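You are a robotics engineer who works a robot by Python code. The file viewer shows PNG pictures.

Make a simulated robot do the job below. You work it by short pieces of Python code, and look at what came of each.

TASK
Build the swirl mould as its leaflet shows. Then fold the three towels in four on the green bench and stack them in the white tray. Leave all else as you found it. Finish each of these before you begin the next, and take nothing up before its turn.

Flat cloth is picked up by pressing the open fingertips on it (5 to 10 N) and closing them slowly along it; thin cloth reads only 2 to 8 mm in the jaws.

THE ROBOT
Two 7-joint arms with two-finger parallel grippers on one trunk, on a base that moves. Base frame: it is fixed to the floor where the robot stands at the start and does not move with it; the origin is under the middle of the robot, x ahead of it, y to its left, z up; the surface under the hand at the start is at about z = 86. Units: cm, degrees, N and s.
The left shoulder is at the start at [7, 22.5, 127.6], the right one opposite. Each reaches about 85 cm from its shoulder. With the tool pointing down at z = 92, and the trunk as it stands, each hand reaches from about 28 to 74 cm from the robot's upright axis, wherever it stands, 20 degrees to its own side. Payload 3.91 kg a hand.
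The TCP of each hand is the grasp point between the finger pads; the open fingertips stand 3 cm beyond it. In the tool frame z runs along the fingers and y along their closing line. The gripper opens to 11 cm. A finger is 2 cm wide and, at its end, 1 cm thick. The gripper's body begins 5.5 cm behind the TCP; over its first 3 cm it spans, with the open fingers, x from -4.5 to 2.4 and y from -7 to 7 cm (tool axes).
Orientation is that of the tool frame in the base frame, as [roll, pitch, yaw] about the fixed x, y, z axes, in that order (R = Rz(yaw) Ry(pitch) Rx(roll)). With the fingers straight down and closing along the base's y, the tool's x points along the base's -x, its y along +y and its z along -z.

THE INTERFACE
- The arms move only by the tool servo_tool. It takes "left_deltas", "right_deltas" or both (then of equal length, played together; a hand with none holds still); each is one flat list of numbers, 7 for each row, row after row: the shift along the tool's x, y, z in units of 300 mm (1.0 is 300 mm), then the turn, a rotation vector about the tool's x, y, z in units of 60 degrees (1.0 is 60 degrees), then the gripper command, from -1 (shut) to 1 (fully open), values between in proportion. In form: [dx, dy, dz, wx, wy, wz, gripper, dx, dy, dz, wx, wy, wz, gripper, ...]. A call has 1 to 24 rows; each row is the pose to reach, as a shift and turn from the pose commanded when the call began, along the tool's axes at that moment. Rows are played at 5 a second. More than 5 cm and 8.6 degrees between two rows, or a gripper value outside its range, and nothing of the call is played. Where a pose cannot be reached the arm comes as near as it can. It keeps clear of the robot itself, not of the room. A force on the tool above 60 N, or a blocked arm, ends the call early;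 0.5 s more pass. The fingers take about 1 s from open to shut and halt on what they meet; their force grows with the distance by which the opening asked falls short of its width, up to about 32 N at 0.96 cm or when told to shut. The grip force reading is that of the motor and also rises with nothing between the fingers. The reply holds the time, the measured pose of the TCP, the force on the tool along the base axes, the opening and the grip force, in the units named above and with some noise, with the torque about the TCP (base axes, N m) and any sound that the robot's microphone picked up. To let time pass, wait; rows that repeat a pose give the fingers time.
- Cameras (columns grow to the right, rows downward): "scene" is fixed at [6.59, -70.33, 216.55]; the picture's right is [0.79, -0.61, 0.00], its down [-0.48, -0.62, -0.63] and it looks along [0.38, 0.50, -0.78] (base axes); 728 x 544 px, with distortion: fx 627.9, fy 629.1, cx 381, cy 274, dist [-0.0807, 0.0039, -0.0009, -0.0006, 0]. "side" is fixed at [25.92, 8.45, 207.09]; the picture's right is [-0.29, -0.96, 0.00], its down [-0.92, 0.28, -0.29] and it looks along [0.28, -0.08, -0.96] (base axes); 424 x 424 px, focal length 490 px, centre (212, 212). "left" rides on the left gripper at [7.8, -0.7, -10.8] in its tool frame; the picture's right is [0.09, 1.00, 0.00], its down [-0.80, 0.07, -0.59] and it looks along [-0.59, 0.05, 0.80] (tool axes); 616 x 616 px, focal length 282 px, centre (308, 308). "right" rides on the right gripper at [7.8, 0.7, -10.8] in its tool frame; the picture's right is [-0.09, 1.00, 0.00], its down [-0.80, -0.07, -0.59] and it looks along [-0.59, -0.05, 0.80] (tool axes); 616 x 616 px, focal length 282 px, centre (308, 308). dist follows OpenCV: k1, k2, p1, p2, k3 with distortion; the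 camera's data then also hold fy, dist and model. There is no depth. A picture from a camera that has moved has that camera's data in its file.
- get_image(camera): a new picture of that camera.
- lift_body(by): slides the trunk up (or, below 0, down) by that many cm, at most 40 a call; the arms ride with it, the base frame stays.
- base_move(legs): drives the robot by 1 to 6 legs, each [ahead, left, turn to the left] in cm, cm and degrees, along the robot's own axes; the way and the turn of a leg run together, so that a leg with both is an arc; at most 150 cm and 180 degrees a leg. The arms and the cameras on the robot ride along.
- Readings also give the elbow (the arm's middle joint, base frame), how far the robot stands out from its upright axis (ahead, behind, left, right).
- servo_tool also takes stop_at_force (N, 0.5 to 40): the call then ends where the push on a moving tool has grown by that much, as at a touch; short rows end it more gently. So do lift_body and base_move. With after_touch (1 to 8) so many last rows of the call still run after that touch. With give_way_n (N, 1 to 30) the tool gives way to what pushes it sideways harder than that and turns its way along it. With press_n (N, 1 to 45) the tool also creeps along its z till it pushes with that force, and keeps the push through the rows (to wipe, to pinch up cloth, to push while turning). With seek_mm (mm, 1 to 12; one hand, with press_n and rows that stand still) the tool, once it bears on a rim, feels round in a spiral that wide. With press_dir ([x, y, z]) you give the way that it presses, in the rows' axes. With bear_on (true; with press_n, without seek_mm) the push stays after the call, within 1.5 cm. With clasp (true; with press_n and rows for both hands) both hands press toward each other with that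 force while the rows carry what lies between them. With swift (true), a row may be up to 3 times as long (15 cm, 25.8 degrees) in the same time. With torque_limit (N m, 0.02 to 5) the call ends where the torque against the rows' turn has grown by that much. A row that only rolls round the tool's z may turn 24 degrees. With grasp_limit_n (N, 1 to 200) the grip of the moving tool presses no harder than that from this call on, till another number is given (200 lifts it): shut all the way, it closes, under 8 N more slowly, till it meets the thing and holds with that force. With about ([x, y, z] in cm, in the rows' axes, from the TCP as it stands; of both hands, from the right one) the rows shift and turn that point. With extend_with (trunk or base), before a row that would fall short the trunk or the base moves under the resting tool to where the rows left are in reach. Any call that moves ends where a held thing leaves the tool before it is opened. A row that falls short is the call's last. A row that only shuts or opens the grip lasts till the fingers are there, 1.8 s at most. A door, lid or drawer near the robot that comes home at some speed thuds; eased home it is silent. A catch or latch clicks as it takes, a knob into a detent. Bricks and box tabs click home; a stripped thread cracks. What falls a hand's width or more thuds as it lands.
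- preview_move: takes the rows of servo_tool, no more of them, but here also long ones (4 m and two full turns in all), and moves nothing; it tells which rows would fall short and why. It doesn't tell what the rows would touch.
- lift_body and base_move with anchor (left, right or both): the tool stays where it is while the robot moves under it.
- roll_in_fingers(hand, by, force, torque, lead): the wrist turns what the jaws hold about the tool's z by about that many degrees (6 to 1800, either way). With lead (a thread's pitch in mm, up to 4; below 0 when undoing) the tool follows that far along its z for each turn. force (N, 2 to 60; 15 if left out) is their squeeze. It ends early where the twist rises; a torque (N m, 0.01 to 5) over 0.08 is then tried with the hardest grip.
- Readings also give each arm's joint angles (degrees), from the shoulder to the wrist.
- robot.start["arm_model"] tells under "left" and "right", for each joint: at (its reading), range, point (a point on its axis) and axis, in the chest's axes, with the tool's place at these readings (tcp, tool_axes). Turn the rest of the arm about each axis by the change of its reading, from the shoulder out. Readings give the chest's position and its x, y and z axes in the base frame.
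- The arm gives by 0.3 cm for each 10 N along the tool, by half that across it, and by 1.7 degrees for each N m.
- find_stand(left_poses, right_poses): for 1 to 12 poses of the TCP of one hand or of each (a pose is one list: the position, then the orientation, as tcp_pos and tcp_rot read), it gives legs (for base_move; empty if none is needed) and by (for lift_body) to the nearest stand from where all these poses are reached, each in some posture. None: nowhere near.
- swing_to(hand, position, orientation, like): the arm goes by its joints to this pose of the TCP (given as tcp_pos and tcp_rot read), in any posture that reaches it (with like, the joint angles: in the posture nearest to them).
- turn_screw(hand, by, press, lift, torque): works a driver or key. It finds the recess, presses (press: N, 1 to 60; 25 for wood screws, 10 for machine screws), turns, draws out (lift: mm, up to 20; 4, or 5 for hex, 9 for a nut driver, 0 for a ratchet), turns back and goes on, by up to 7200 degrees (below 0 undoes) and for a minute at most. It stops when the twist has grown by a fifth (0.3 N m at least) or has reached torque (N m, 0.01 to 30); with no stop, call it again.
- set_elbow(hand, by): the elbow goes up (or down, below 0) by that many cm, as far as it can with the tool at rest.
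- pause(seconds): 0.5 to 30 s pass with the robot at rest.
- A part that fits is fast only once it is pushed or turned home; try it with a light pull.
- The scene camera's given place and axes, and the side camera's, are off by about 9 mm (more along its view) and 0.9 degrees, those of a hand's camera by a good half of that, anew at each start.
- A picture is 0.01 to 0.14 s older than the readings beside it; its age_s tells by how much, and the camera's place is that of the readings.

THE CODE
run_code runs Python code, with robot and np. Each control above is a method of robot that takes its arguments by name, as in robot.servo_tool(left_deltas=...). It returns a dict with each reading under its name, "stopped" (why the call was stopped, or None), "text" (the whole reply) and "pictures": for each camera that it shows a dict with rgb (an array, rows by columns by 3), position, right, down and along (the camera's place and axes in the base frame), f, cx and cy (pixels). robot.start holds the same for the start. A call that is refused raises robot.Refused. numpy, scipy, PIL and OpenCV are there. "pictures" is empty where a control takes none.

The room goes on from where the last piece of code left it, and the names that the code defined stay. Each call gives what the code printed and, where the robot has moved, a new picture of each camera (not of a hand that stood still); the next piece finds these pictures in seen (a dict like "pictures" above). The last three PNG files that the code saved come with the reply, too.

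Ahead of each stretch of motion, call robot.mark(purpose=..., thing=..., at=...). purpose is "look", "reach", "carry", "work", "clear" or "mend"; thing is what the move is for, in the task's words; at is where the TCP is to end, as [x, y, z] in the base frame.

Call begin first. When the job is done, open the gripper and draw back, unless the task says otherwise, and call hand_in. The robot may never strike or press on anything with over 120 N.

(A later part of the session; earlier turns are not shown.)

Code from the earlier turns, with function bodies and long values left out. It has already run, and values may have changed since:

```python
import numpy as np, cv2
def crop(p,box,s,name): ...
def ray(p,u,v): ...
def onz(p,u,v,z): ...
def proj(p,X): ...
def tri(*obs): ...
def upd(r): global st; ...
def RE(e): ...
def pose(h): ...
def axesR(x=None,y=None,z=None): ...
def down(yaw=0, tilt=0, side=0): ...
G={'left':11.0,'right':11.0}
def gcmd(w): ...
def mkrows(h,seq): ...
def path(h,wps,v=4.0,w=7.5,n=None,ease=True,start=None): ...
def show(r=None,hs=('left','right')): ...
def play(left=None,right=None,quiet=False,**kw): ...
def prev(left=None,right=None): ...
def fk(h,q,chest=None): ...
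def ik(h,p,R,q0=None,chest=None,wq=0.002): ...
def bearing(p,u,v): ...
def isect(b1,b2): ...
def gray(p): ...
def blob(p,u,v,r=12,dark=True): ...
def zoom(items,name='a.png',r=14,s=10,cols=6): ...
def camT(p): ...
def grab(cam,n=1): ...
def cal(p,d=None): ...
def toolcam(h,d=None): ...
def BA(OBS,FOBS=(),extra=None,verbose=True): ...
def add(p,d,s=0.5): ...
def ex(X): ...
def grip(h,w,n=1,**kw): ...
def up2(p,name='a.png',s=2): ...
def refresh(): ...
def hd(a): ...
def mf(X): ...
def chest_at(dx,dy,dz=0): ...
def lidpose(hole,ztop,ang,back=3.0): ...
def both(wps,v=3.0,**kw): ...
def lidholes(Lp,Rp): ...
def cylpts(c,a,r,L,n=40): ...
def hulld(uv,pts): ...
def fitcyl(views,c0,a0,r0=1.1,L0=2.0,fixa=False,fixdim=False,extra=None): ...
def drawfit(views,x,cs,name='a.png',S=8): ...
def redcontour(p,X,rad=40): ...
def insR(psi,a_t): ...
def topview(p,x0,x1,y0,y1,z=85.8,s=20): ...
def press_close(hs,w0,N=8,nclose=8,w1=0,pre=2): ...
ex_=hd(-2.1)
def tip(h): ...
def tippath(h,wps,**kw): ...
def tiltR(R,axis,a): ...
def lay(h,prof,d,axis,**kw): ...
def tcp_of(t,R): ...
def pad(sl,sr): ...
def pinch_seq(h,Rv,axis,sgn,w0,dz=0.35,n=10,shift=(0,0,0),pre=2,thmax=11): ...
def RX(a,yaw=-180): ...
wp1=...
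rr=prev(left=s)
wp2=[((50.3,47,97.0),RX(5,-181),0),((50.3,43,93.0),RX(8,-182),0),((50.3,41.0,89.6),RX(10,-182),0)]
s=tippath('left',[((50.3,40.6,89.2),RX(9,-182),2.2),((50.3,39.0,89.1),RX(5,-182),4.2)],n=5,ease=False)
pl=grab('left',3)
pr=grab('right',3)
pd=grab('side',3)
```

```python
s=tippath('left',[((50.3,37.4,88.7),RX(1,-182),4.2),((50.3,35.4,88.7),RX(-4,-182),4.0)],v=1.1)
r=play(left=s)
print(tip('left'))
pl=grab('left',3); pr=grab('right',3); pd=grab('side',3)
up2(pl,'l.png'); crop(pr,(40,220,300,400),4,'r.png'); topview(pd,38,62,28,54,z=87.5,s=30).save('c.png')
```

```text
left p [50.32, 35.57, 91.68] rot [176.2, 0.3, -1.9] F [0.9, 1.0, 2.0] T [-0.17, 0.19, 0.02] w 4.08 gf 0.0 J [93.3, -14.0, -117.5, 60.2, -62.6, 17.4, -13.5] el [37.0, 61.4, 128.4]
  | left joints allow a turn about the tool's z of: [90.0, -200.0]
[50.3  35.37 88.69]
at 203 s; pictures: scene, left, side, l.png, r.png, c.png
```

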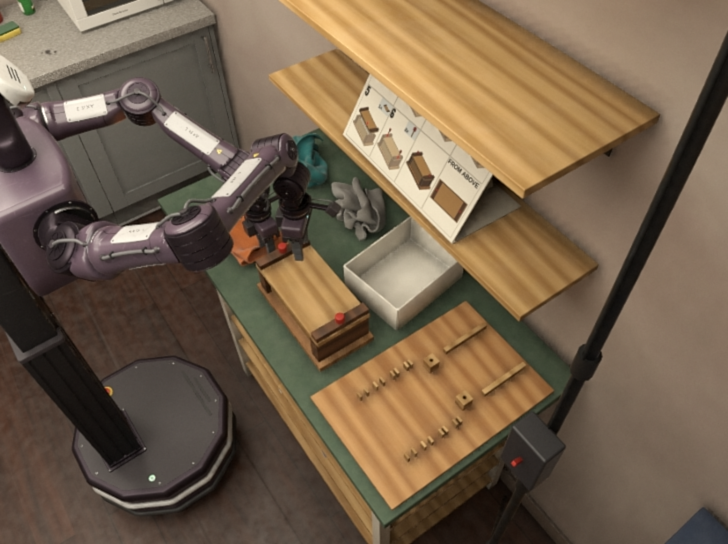

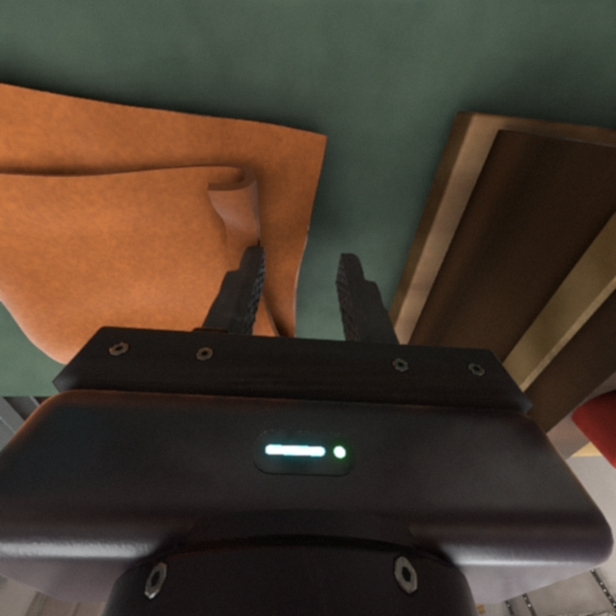

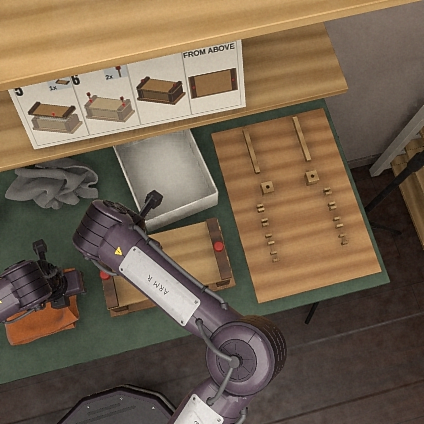

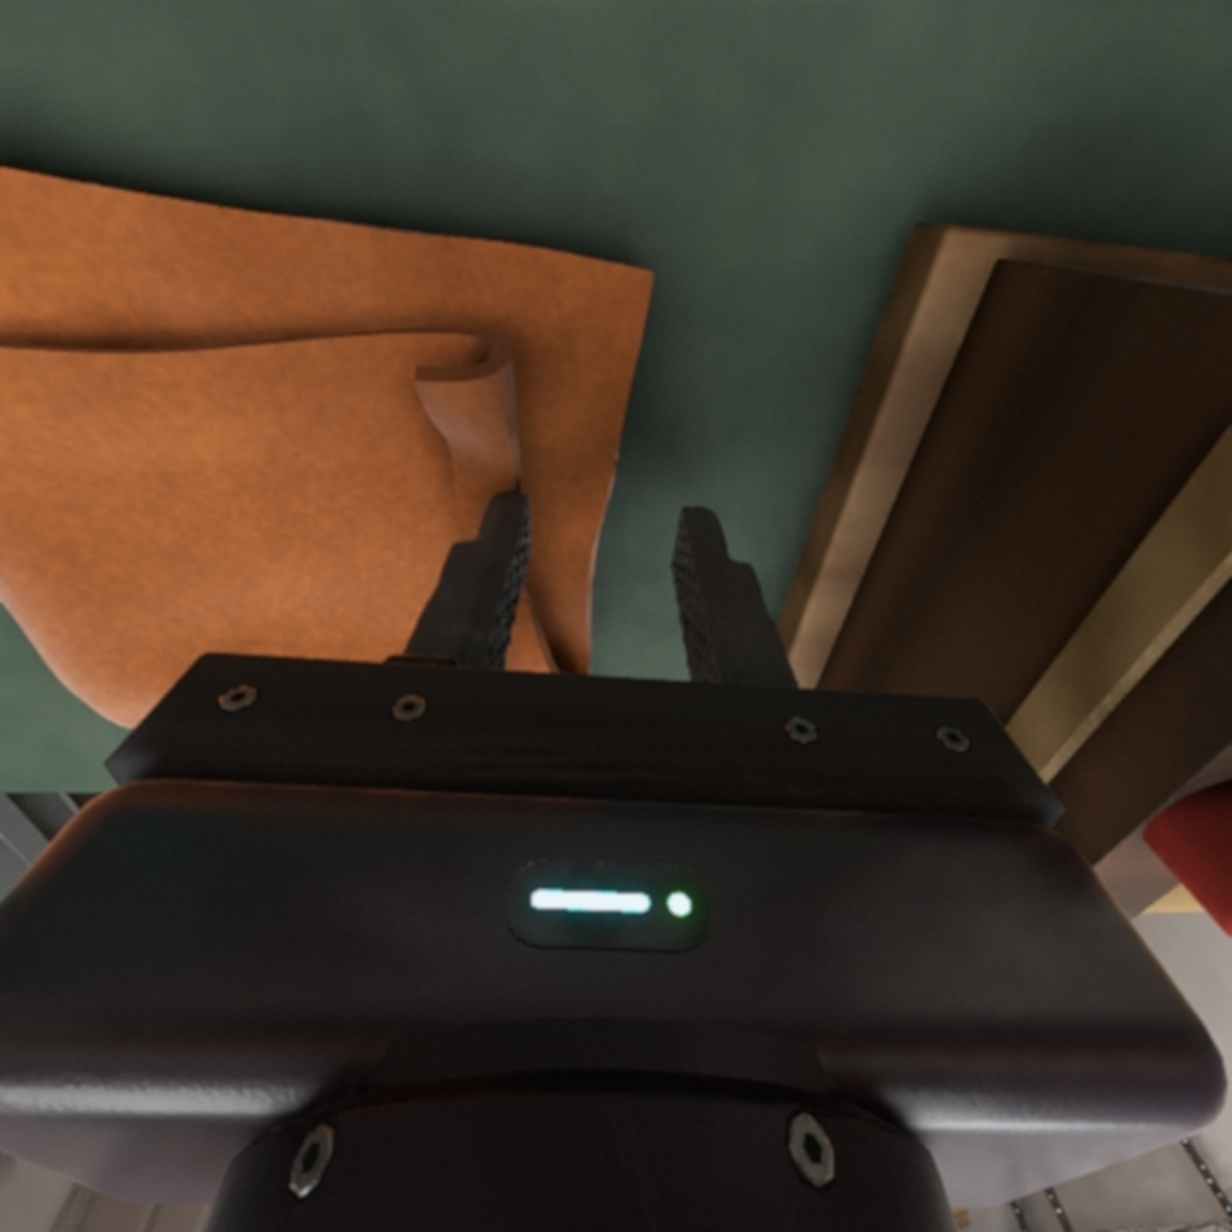

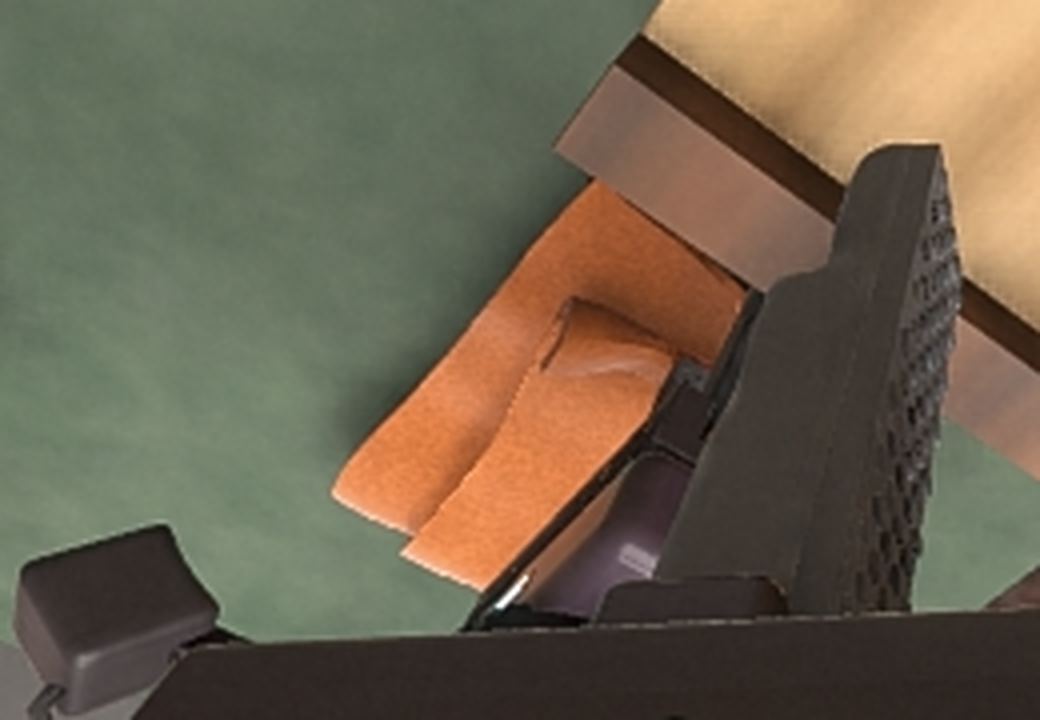

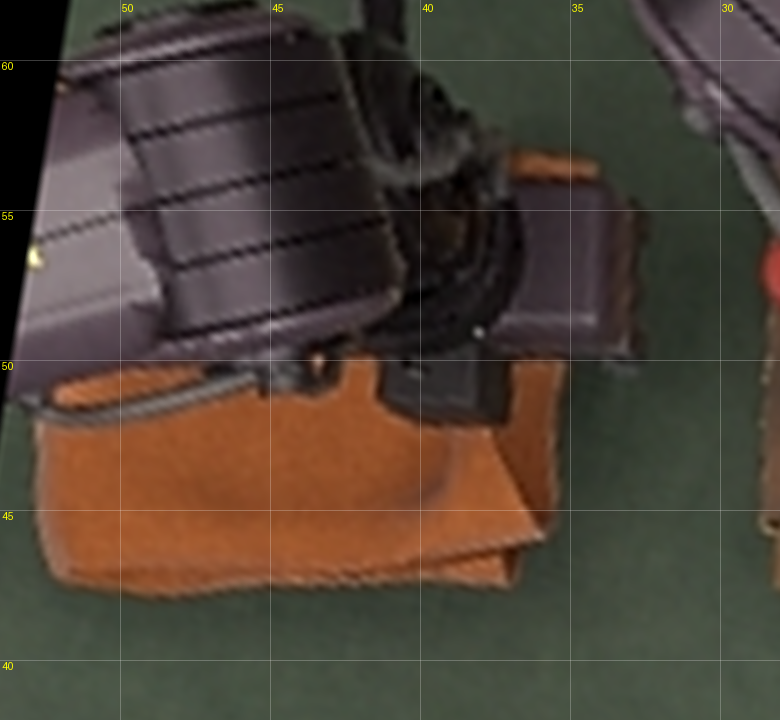

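```python
robot.mark(purpose="clear",thing="orange towel",at=[50.3,39,100])
s=tippath('left',[((50.3,35.0,91),RX(-5,-182),4.0),((50.3,38.5,97),RX(-4,-181),4.0)],v=2.5)
r=play(left=s)
print(tip('left'))
pl=grab('left',3); pr=grab('right',3); pd=grab('side',3)
crop(pl,(60,60,460,360),3,'l.png'); topview(pl,38,62,28,58,z=87.5,s=30).save('a.png'); topview(pd,38,62,28,54,z=87.5,s=30).save('c.png')
```

```text
left p [50.26, 38.83, 100.02] rot [175.7, -0.3, -1.4] F [0.6, 0.9, 2.3] T [-0.17, -0.08, -0.01] w 4.08 gf 0.1 J [103.9, -4.3, -111.8, 74.4, -66.8, 19.6, -10.3] el [37.4, 66.3, 134.1]
  | left joints allow a turn about the tool's z of: [160.0, -190.0]
[50.27 38.6  97.03]
at 205 s; pictures: scene, left, side, l.png, a.png, c.png
```

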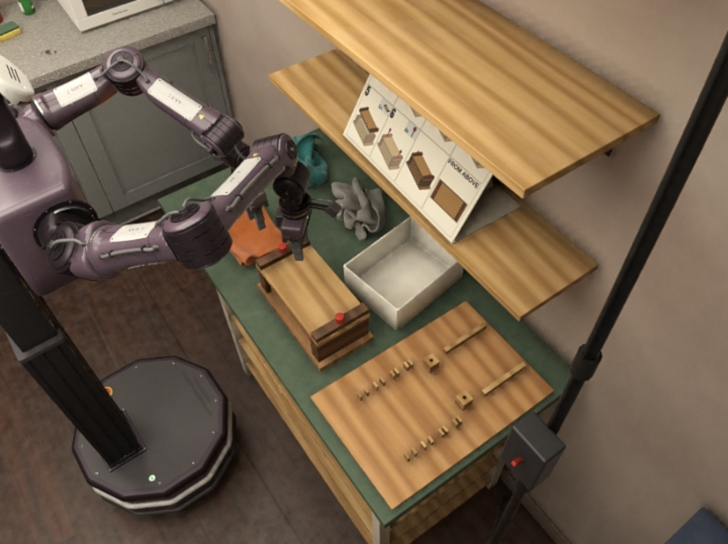

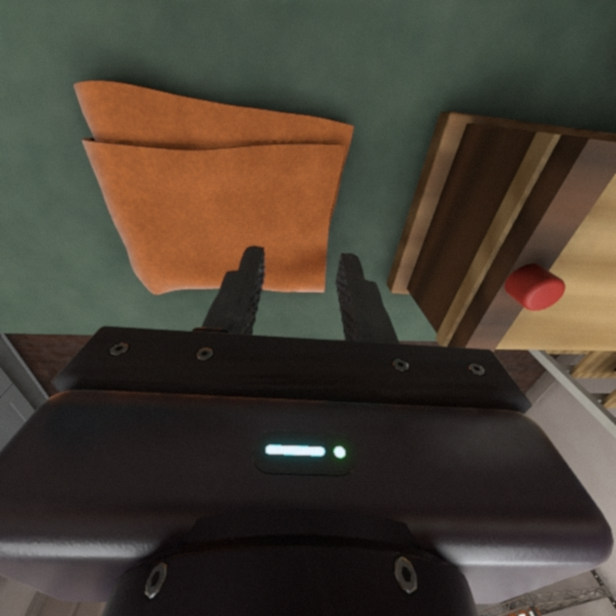

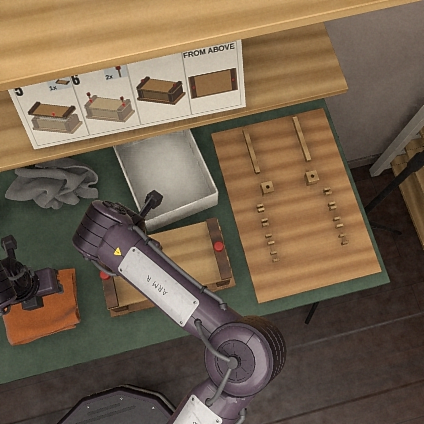

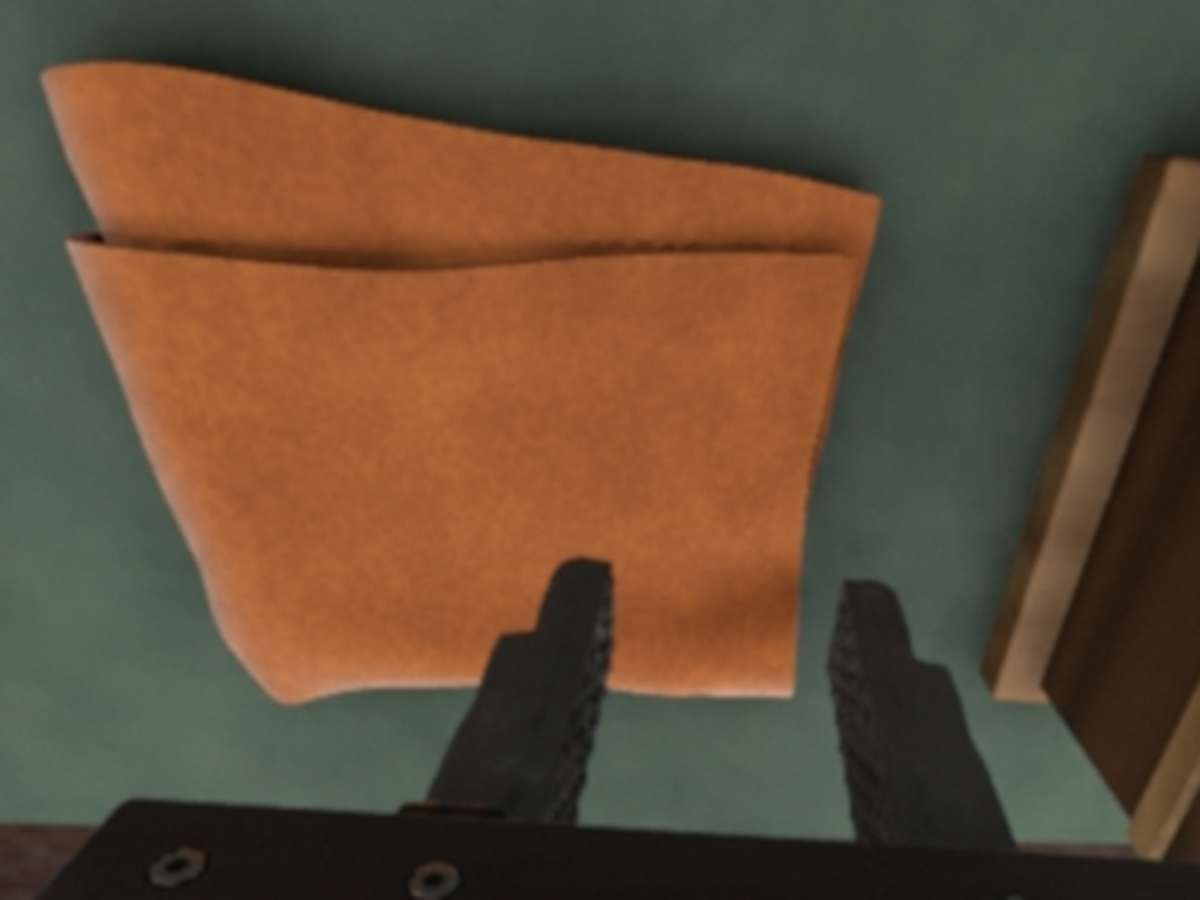

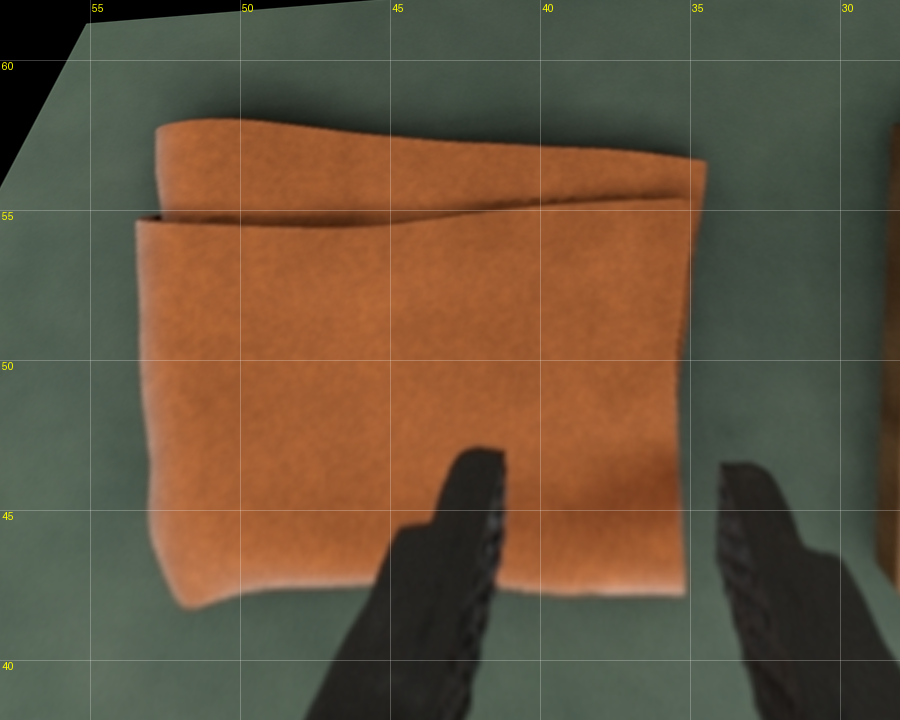

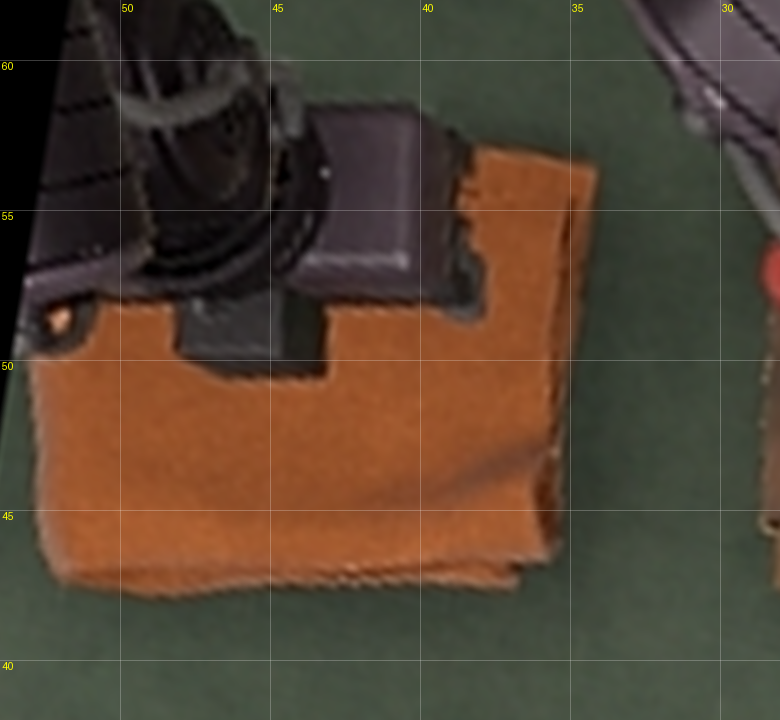

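```python
def fwd(head,tilt,roll=180):
    """tool tilted forward (fingers point along heading) by tilt from vertical; roll=yaw of the vertical tool relative to heading"""
    ax=np.array([np.sin(np.radians(head)),-np.cos(np.radians(head)),0])
    return tiltR(down(head+roll),ax,tilt)
print(fwd(0,50).as_matrix().round(2))
Rp=RX(-9,180)
sl=path('left',[((50.5,52,105),fwd(-8,12),4),((52,78,106),fwd(-28,45),4)],v=4.2)
sr=tippath('right',[((50.5,28,104.5),down(152),4.6),((49.8,45,97),RX(-6,172),4.6),((49.6,52.0,91),Rp,4.6)],n=len(sl)+2)
sl,sr=pad(sl,sr)
for a,b in zip(sl,sr): print(a[0].round(1),b[0].round(1))
rr=prev(left=sl,right=sr)
```

```text
[[ 0.64 -0.    0.77]
 [-0.   -1.   -0.  ]
 [ 0.77 -0.   -0.64]]
[ 50.3  40.7 101. ] [ 50.9  18.6 108.5]
[ 50.3  44.1 102.6] [ 50.8  21.7 108.3]
[ 50.4  47.6 104.1] [ 50.6  24.7 108. ]
[ 50.5  51.2 104.9] [ 50.5  27.8 107.5]
[ 50.6  55.  105.2] [ 50.4  30.9 106.9]
[ 50.7  58.8 105.5] [ 50.3  33.9 105.9]
[ 50.9  62.5 105.7] [ 50.1  36.8 104.7]
[ 51.2  66.3 105.8] [ 50.   39.6 103.3]
[ 51.4  70.1 105.9] [ 49.9  42.3 101.8]
[ 51.7  73.9 106. ] [ 49.8  45.  100.2]
[ 51.9  76.7 106. ] [49.7 47.6 98.4]
[ 52.  78. 106.] [49.7 50.  96.4]
[ 52.  78. 106.] [49.6 51.7 94.7]
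[ 52.  78. 106.] [49.6 52.5 94. ]
every row is in reach
at 205 s; pictures: scene, side
```

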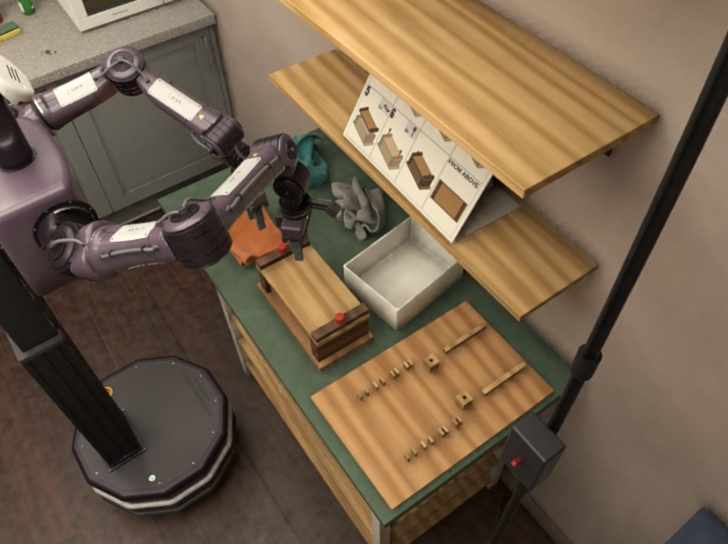

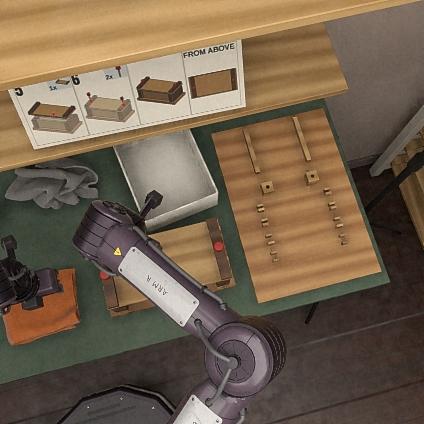

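```python
robot.mark(purpose="reach",thing="folded orange towel",at=[49.6,52.3,89.8])
p0,R0=pose('right')
sl,sr=pad(sl,[(p0,R0,G['right'])]+sr)
r=play(left=sl,right=sr)
pl=grab('left',3); pr=grab('right',3); ps=grab('scene',3)
up2(pl,'l.png'); topview(pr,38,62,32,60,z=87.8,s=35).save('a.png'); up2(pr,'r.png')
```

```text
left p [51.94, 78.03, 105.87] rot [179.9, -45.0, -27.8] F [1.2, 0.1, 2.3] T [0.21, 0.44, 0.09] w 4.08 gf 0.0 J [116.8, 90.7, -122.8, 122.4, -39.8, -5.5, -89.7] el [10.2, 100.6, 127.4]
right p [49.81, 52.49, 93.85] rot [170.9, 0.1, -0.2] F [-1.7, -0.9, 0.8] T [0.09, -0.12, 0.12] w 4.53 gf 0.1 J [102.5, -12.5, -125.3, 70.1, -67.0, 22.7, -8.2] el [36.6, 33.5, 132.9]
  | left joints allow a turn about the tool's z of: [80.0, -260.0]
  | right joints allow a turn about the tool's z of: [190.0, -80.0]
at 209 s; pictures: scene, right, left, side, l.png, a.png, r.png
```

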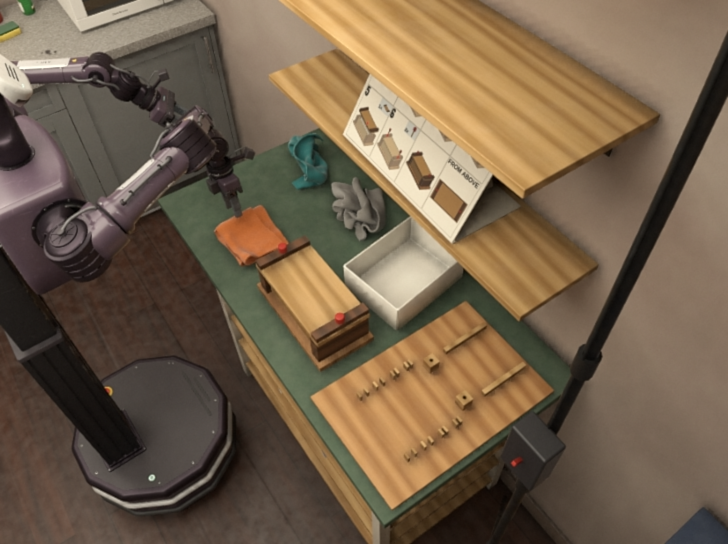

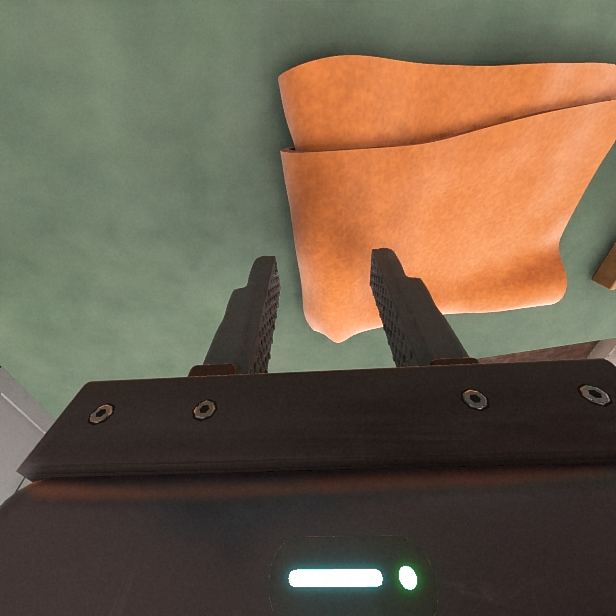

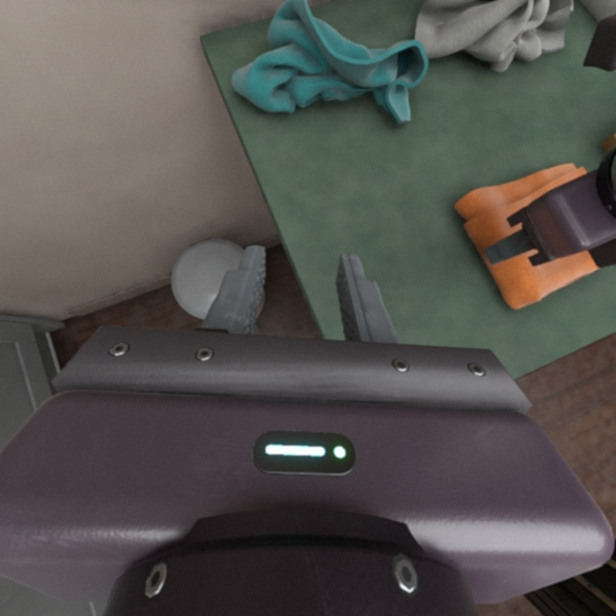

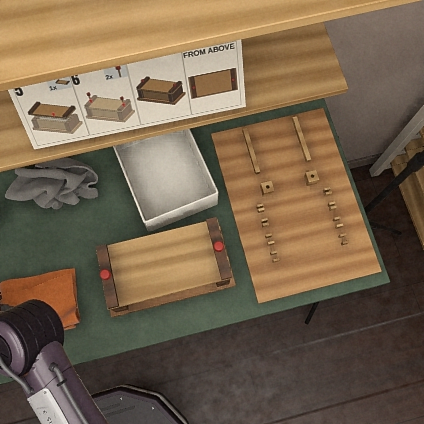

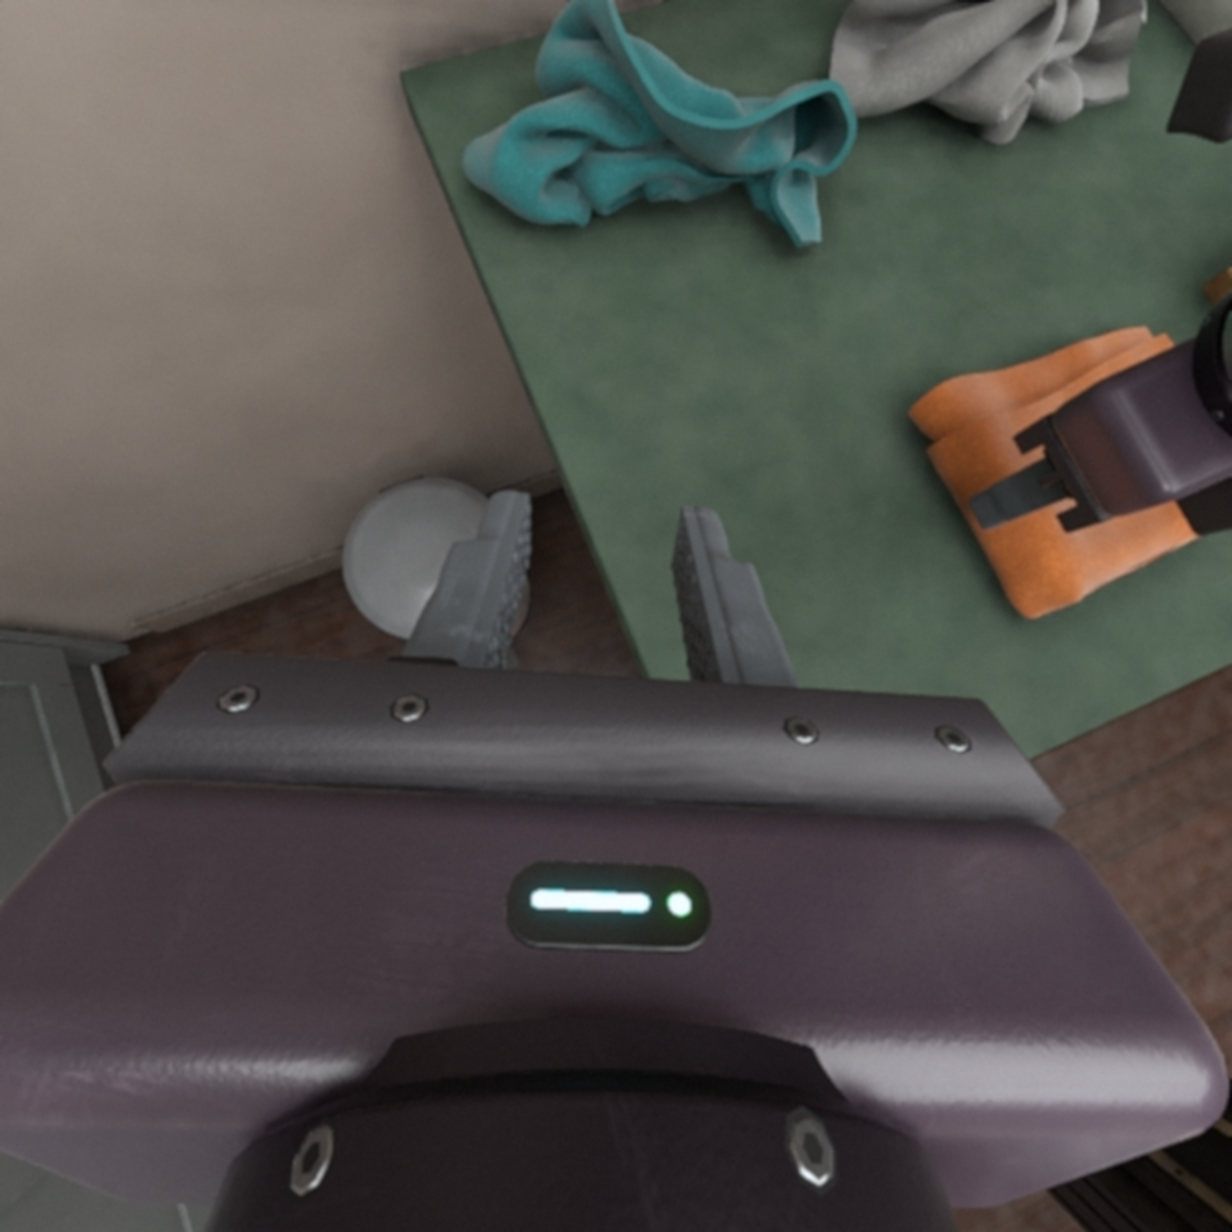

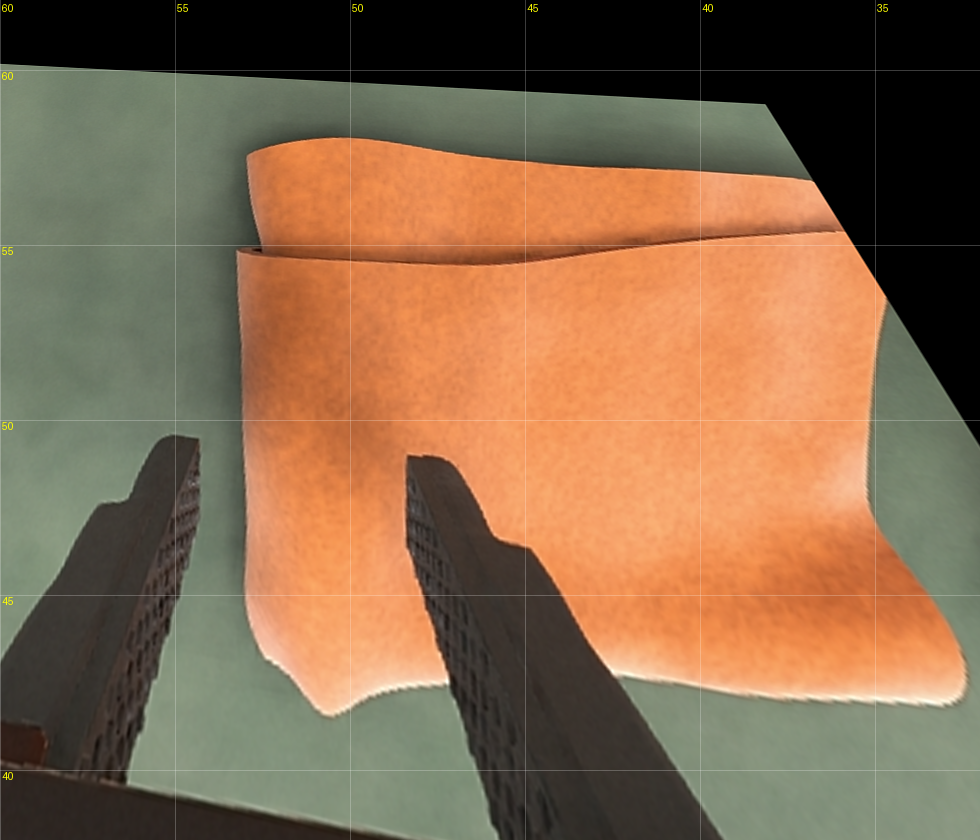

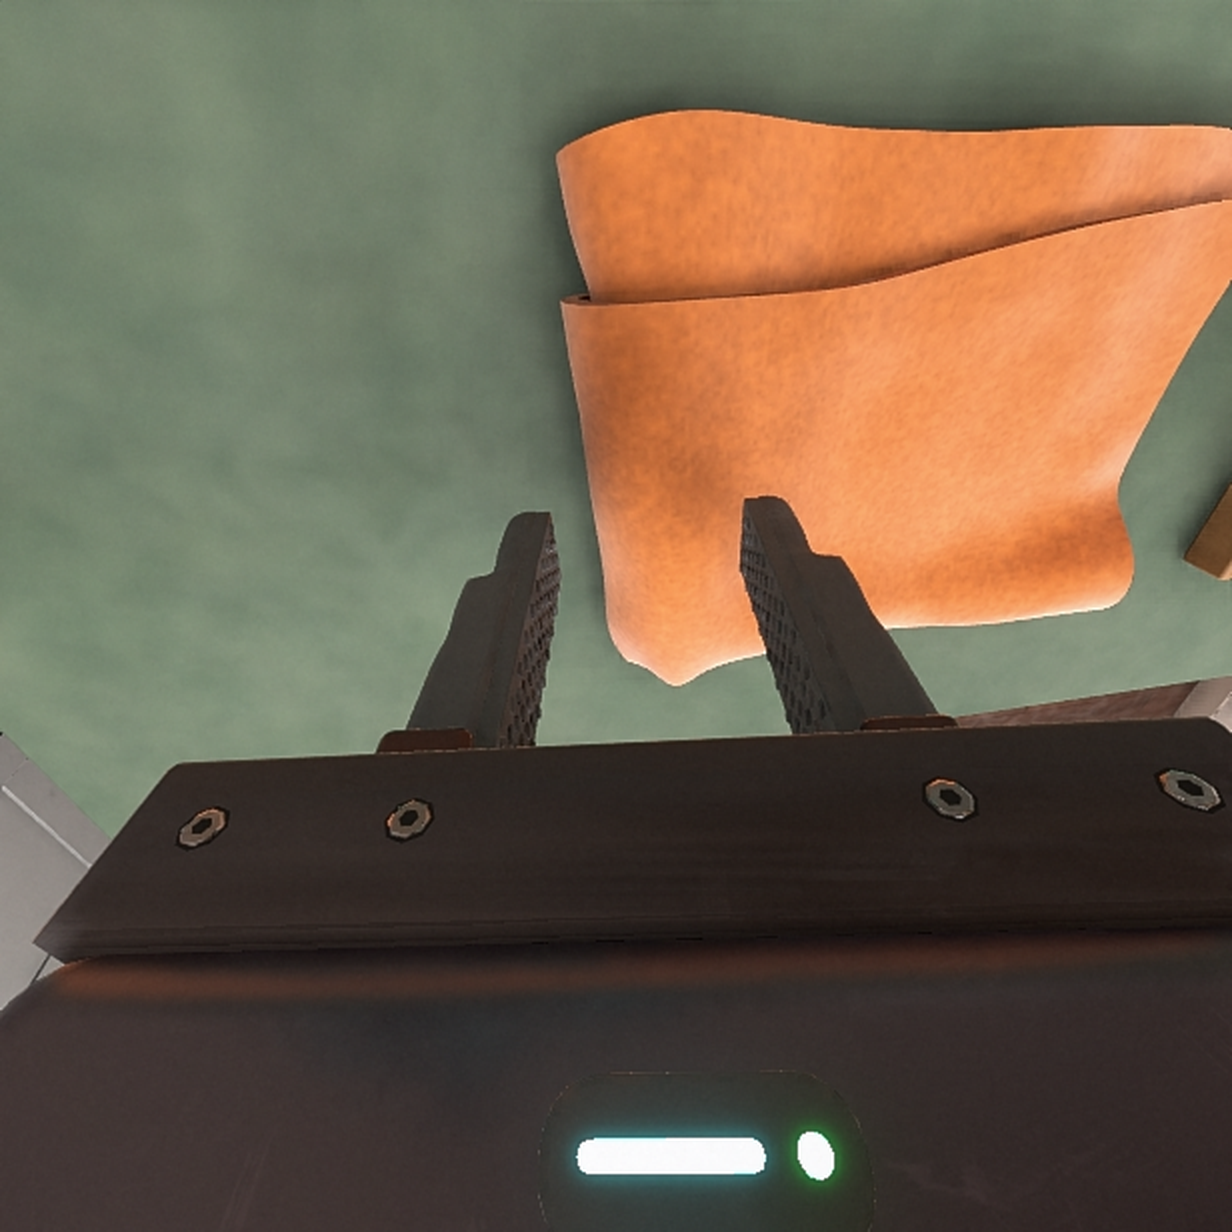

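```python
def pinch2(h,Rv,axis,sgn,w0,wf,dz,dirin,inner_move=0.0,n=8,pre=2,thmax=14):
    """inner finger moves outward by inner_move only; outer finger sweeps along dirin"""
    t0=tip(h); seq=[]
    ws=[w0]*pre+list(np.linspace(w0,wf-0.2,n+1)[1:])+[0.3,0,0]
    for i,w in enumerate(ws):
        wl=w0 if i==0 else (ws[i-1]*0.6+w*0.4)   # fingers lag
        we=max(wl,wf); th=min(thmax,np.degrees(np.arcsin(min(0.9,dz/(we+1)))))
        R=tiltR(Rv,axis,sgn*th); f=(w0-we)/(w0-wf)
        seq.append((tcp_of(t0+np.array(dirin)*((w0-wf)/2-inner_move)*f,R),R,w))
    return seq
r=play(right=tippath('right',[((49.5,51.9,87.25),Rp,4.6)],v=1.5))
robot.mark(purpose="work",thing="folded orange towel",at=[49.5,51.2,89.7])
s=pinch2('right',down(180),ex_,-1,4.6,1.6,0.87,(0,-1,0))
r=play(right=s,press_n=7)
print(tip('right'))
pl=grab('left',3); pr=grab('right',3)
crop(pl,(420,120,616,330),5,'l.png'); up2(pr,'r.png')
```

```text
right p [49.52, 52.38, 90.22] rot [170.9, 0.7, -0.2] F [-1.2, -0.7, 2.6] T [0.11, -0.1, 0.08] w 4.53 gf 0.1 J [95.8, -12.6, -124.7, 66.0, -67.9, 18.1, -11.0] el [37.0, 33.6, 129.6]
  | right joints allow a turn about the tool's z of: [190.0, -90.0]
right p [49.42, 51.29, 89.95] rot [166.4, 0.3, 0.2] F [-1.9, 5.0, 7.8] T [0.13, -0.05, -0.08] w 1.06 gf 30.3 J [95.5, -15.0, -126.9, 64.1, -70.7, 18.6, -11.7] el [36.7, 34.8, 129.4]
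  | left_mean force: [0.63, 0.36, 2.57]
  | right_mean force: [-1.27, 4.42, 6.96]
  | right joints allow a turn about the tool's z of: [190.0, -70.0]
[49.41 50.58 87.03]
at 213 s; pictures: scene, right, side, l.png, r.png
```

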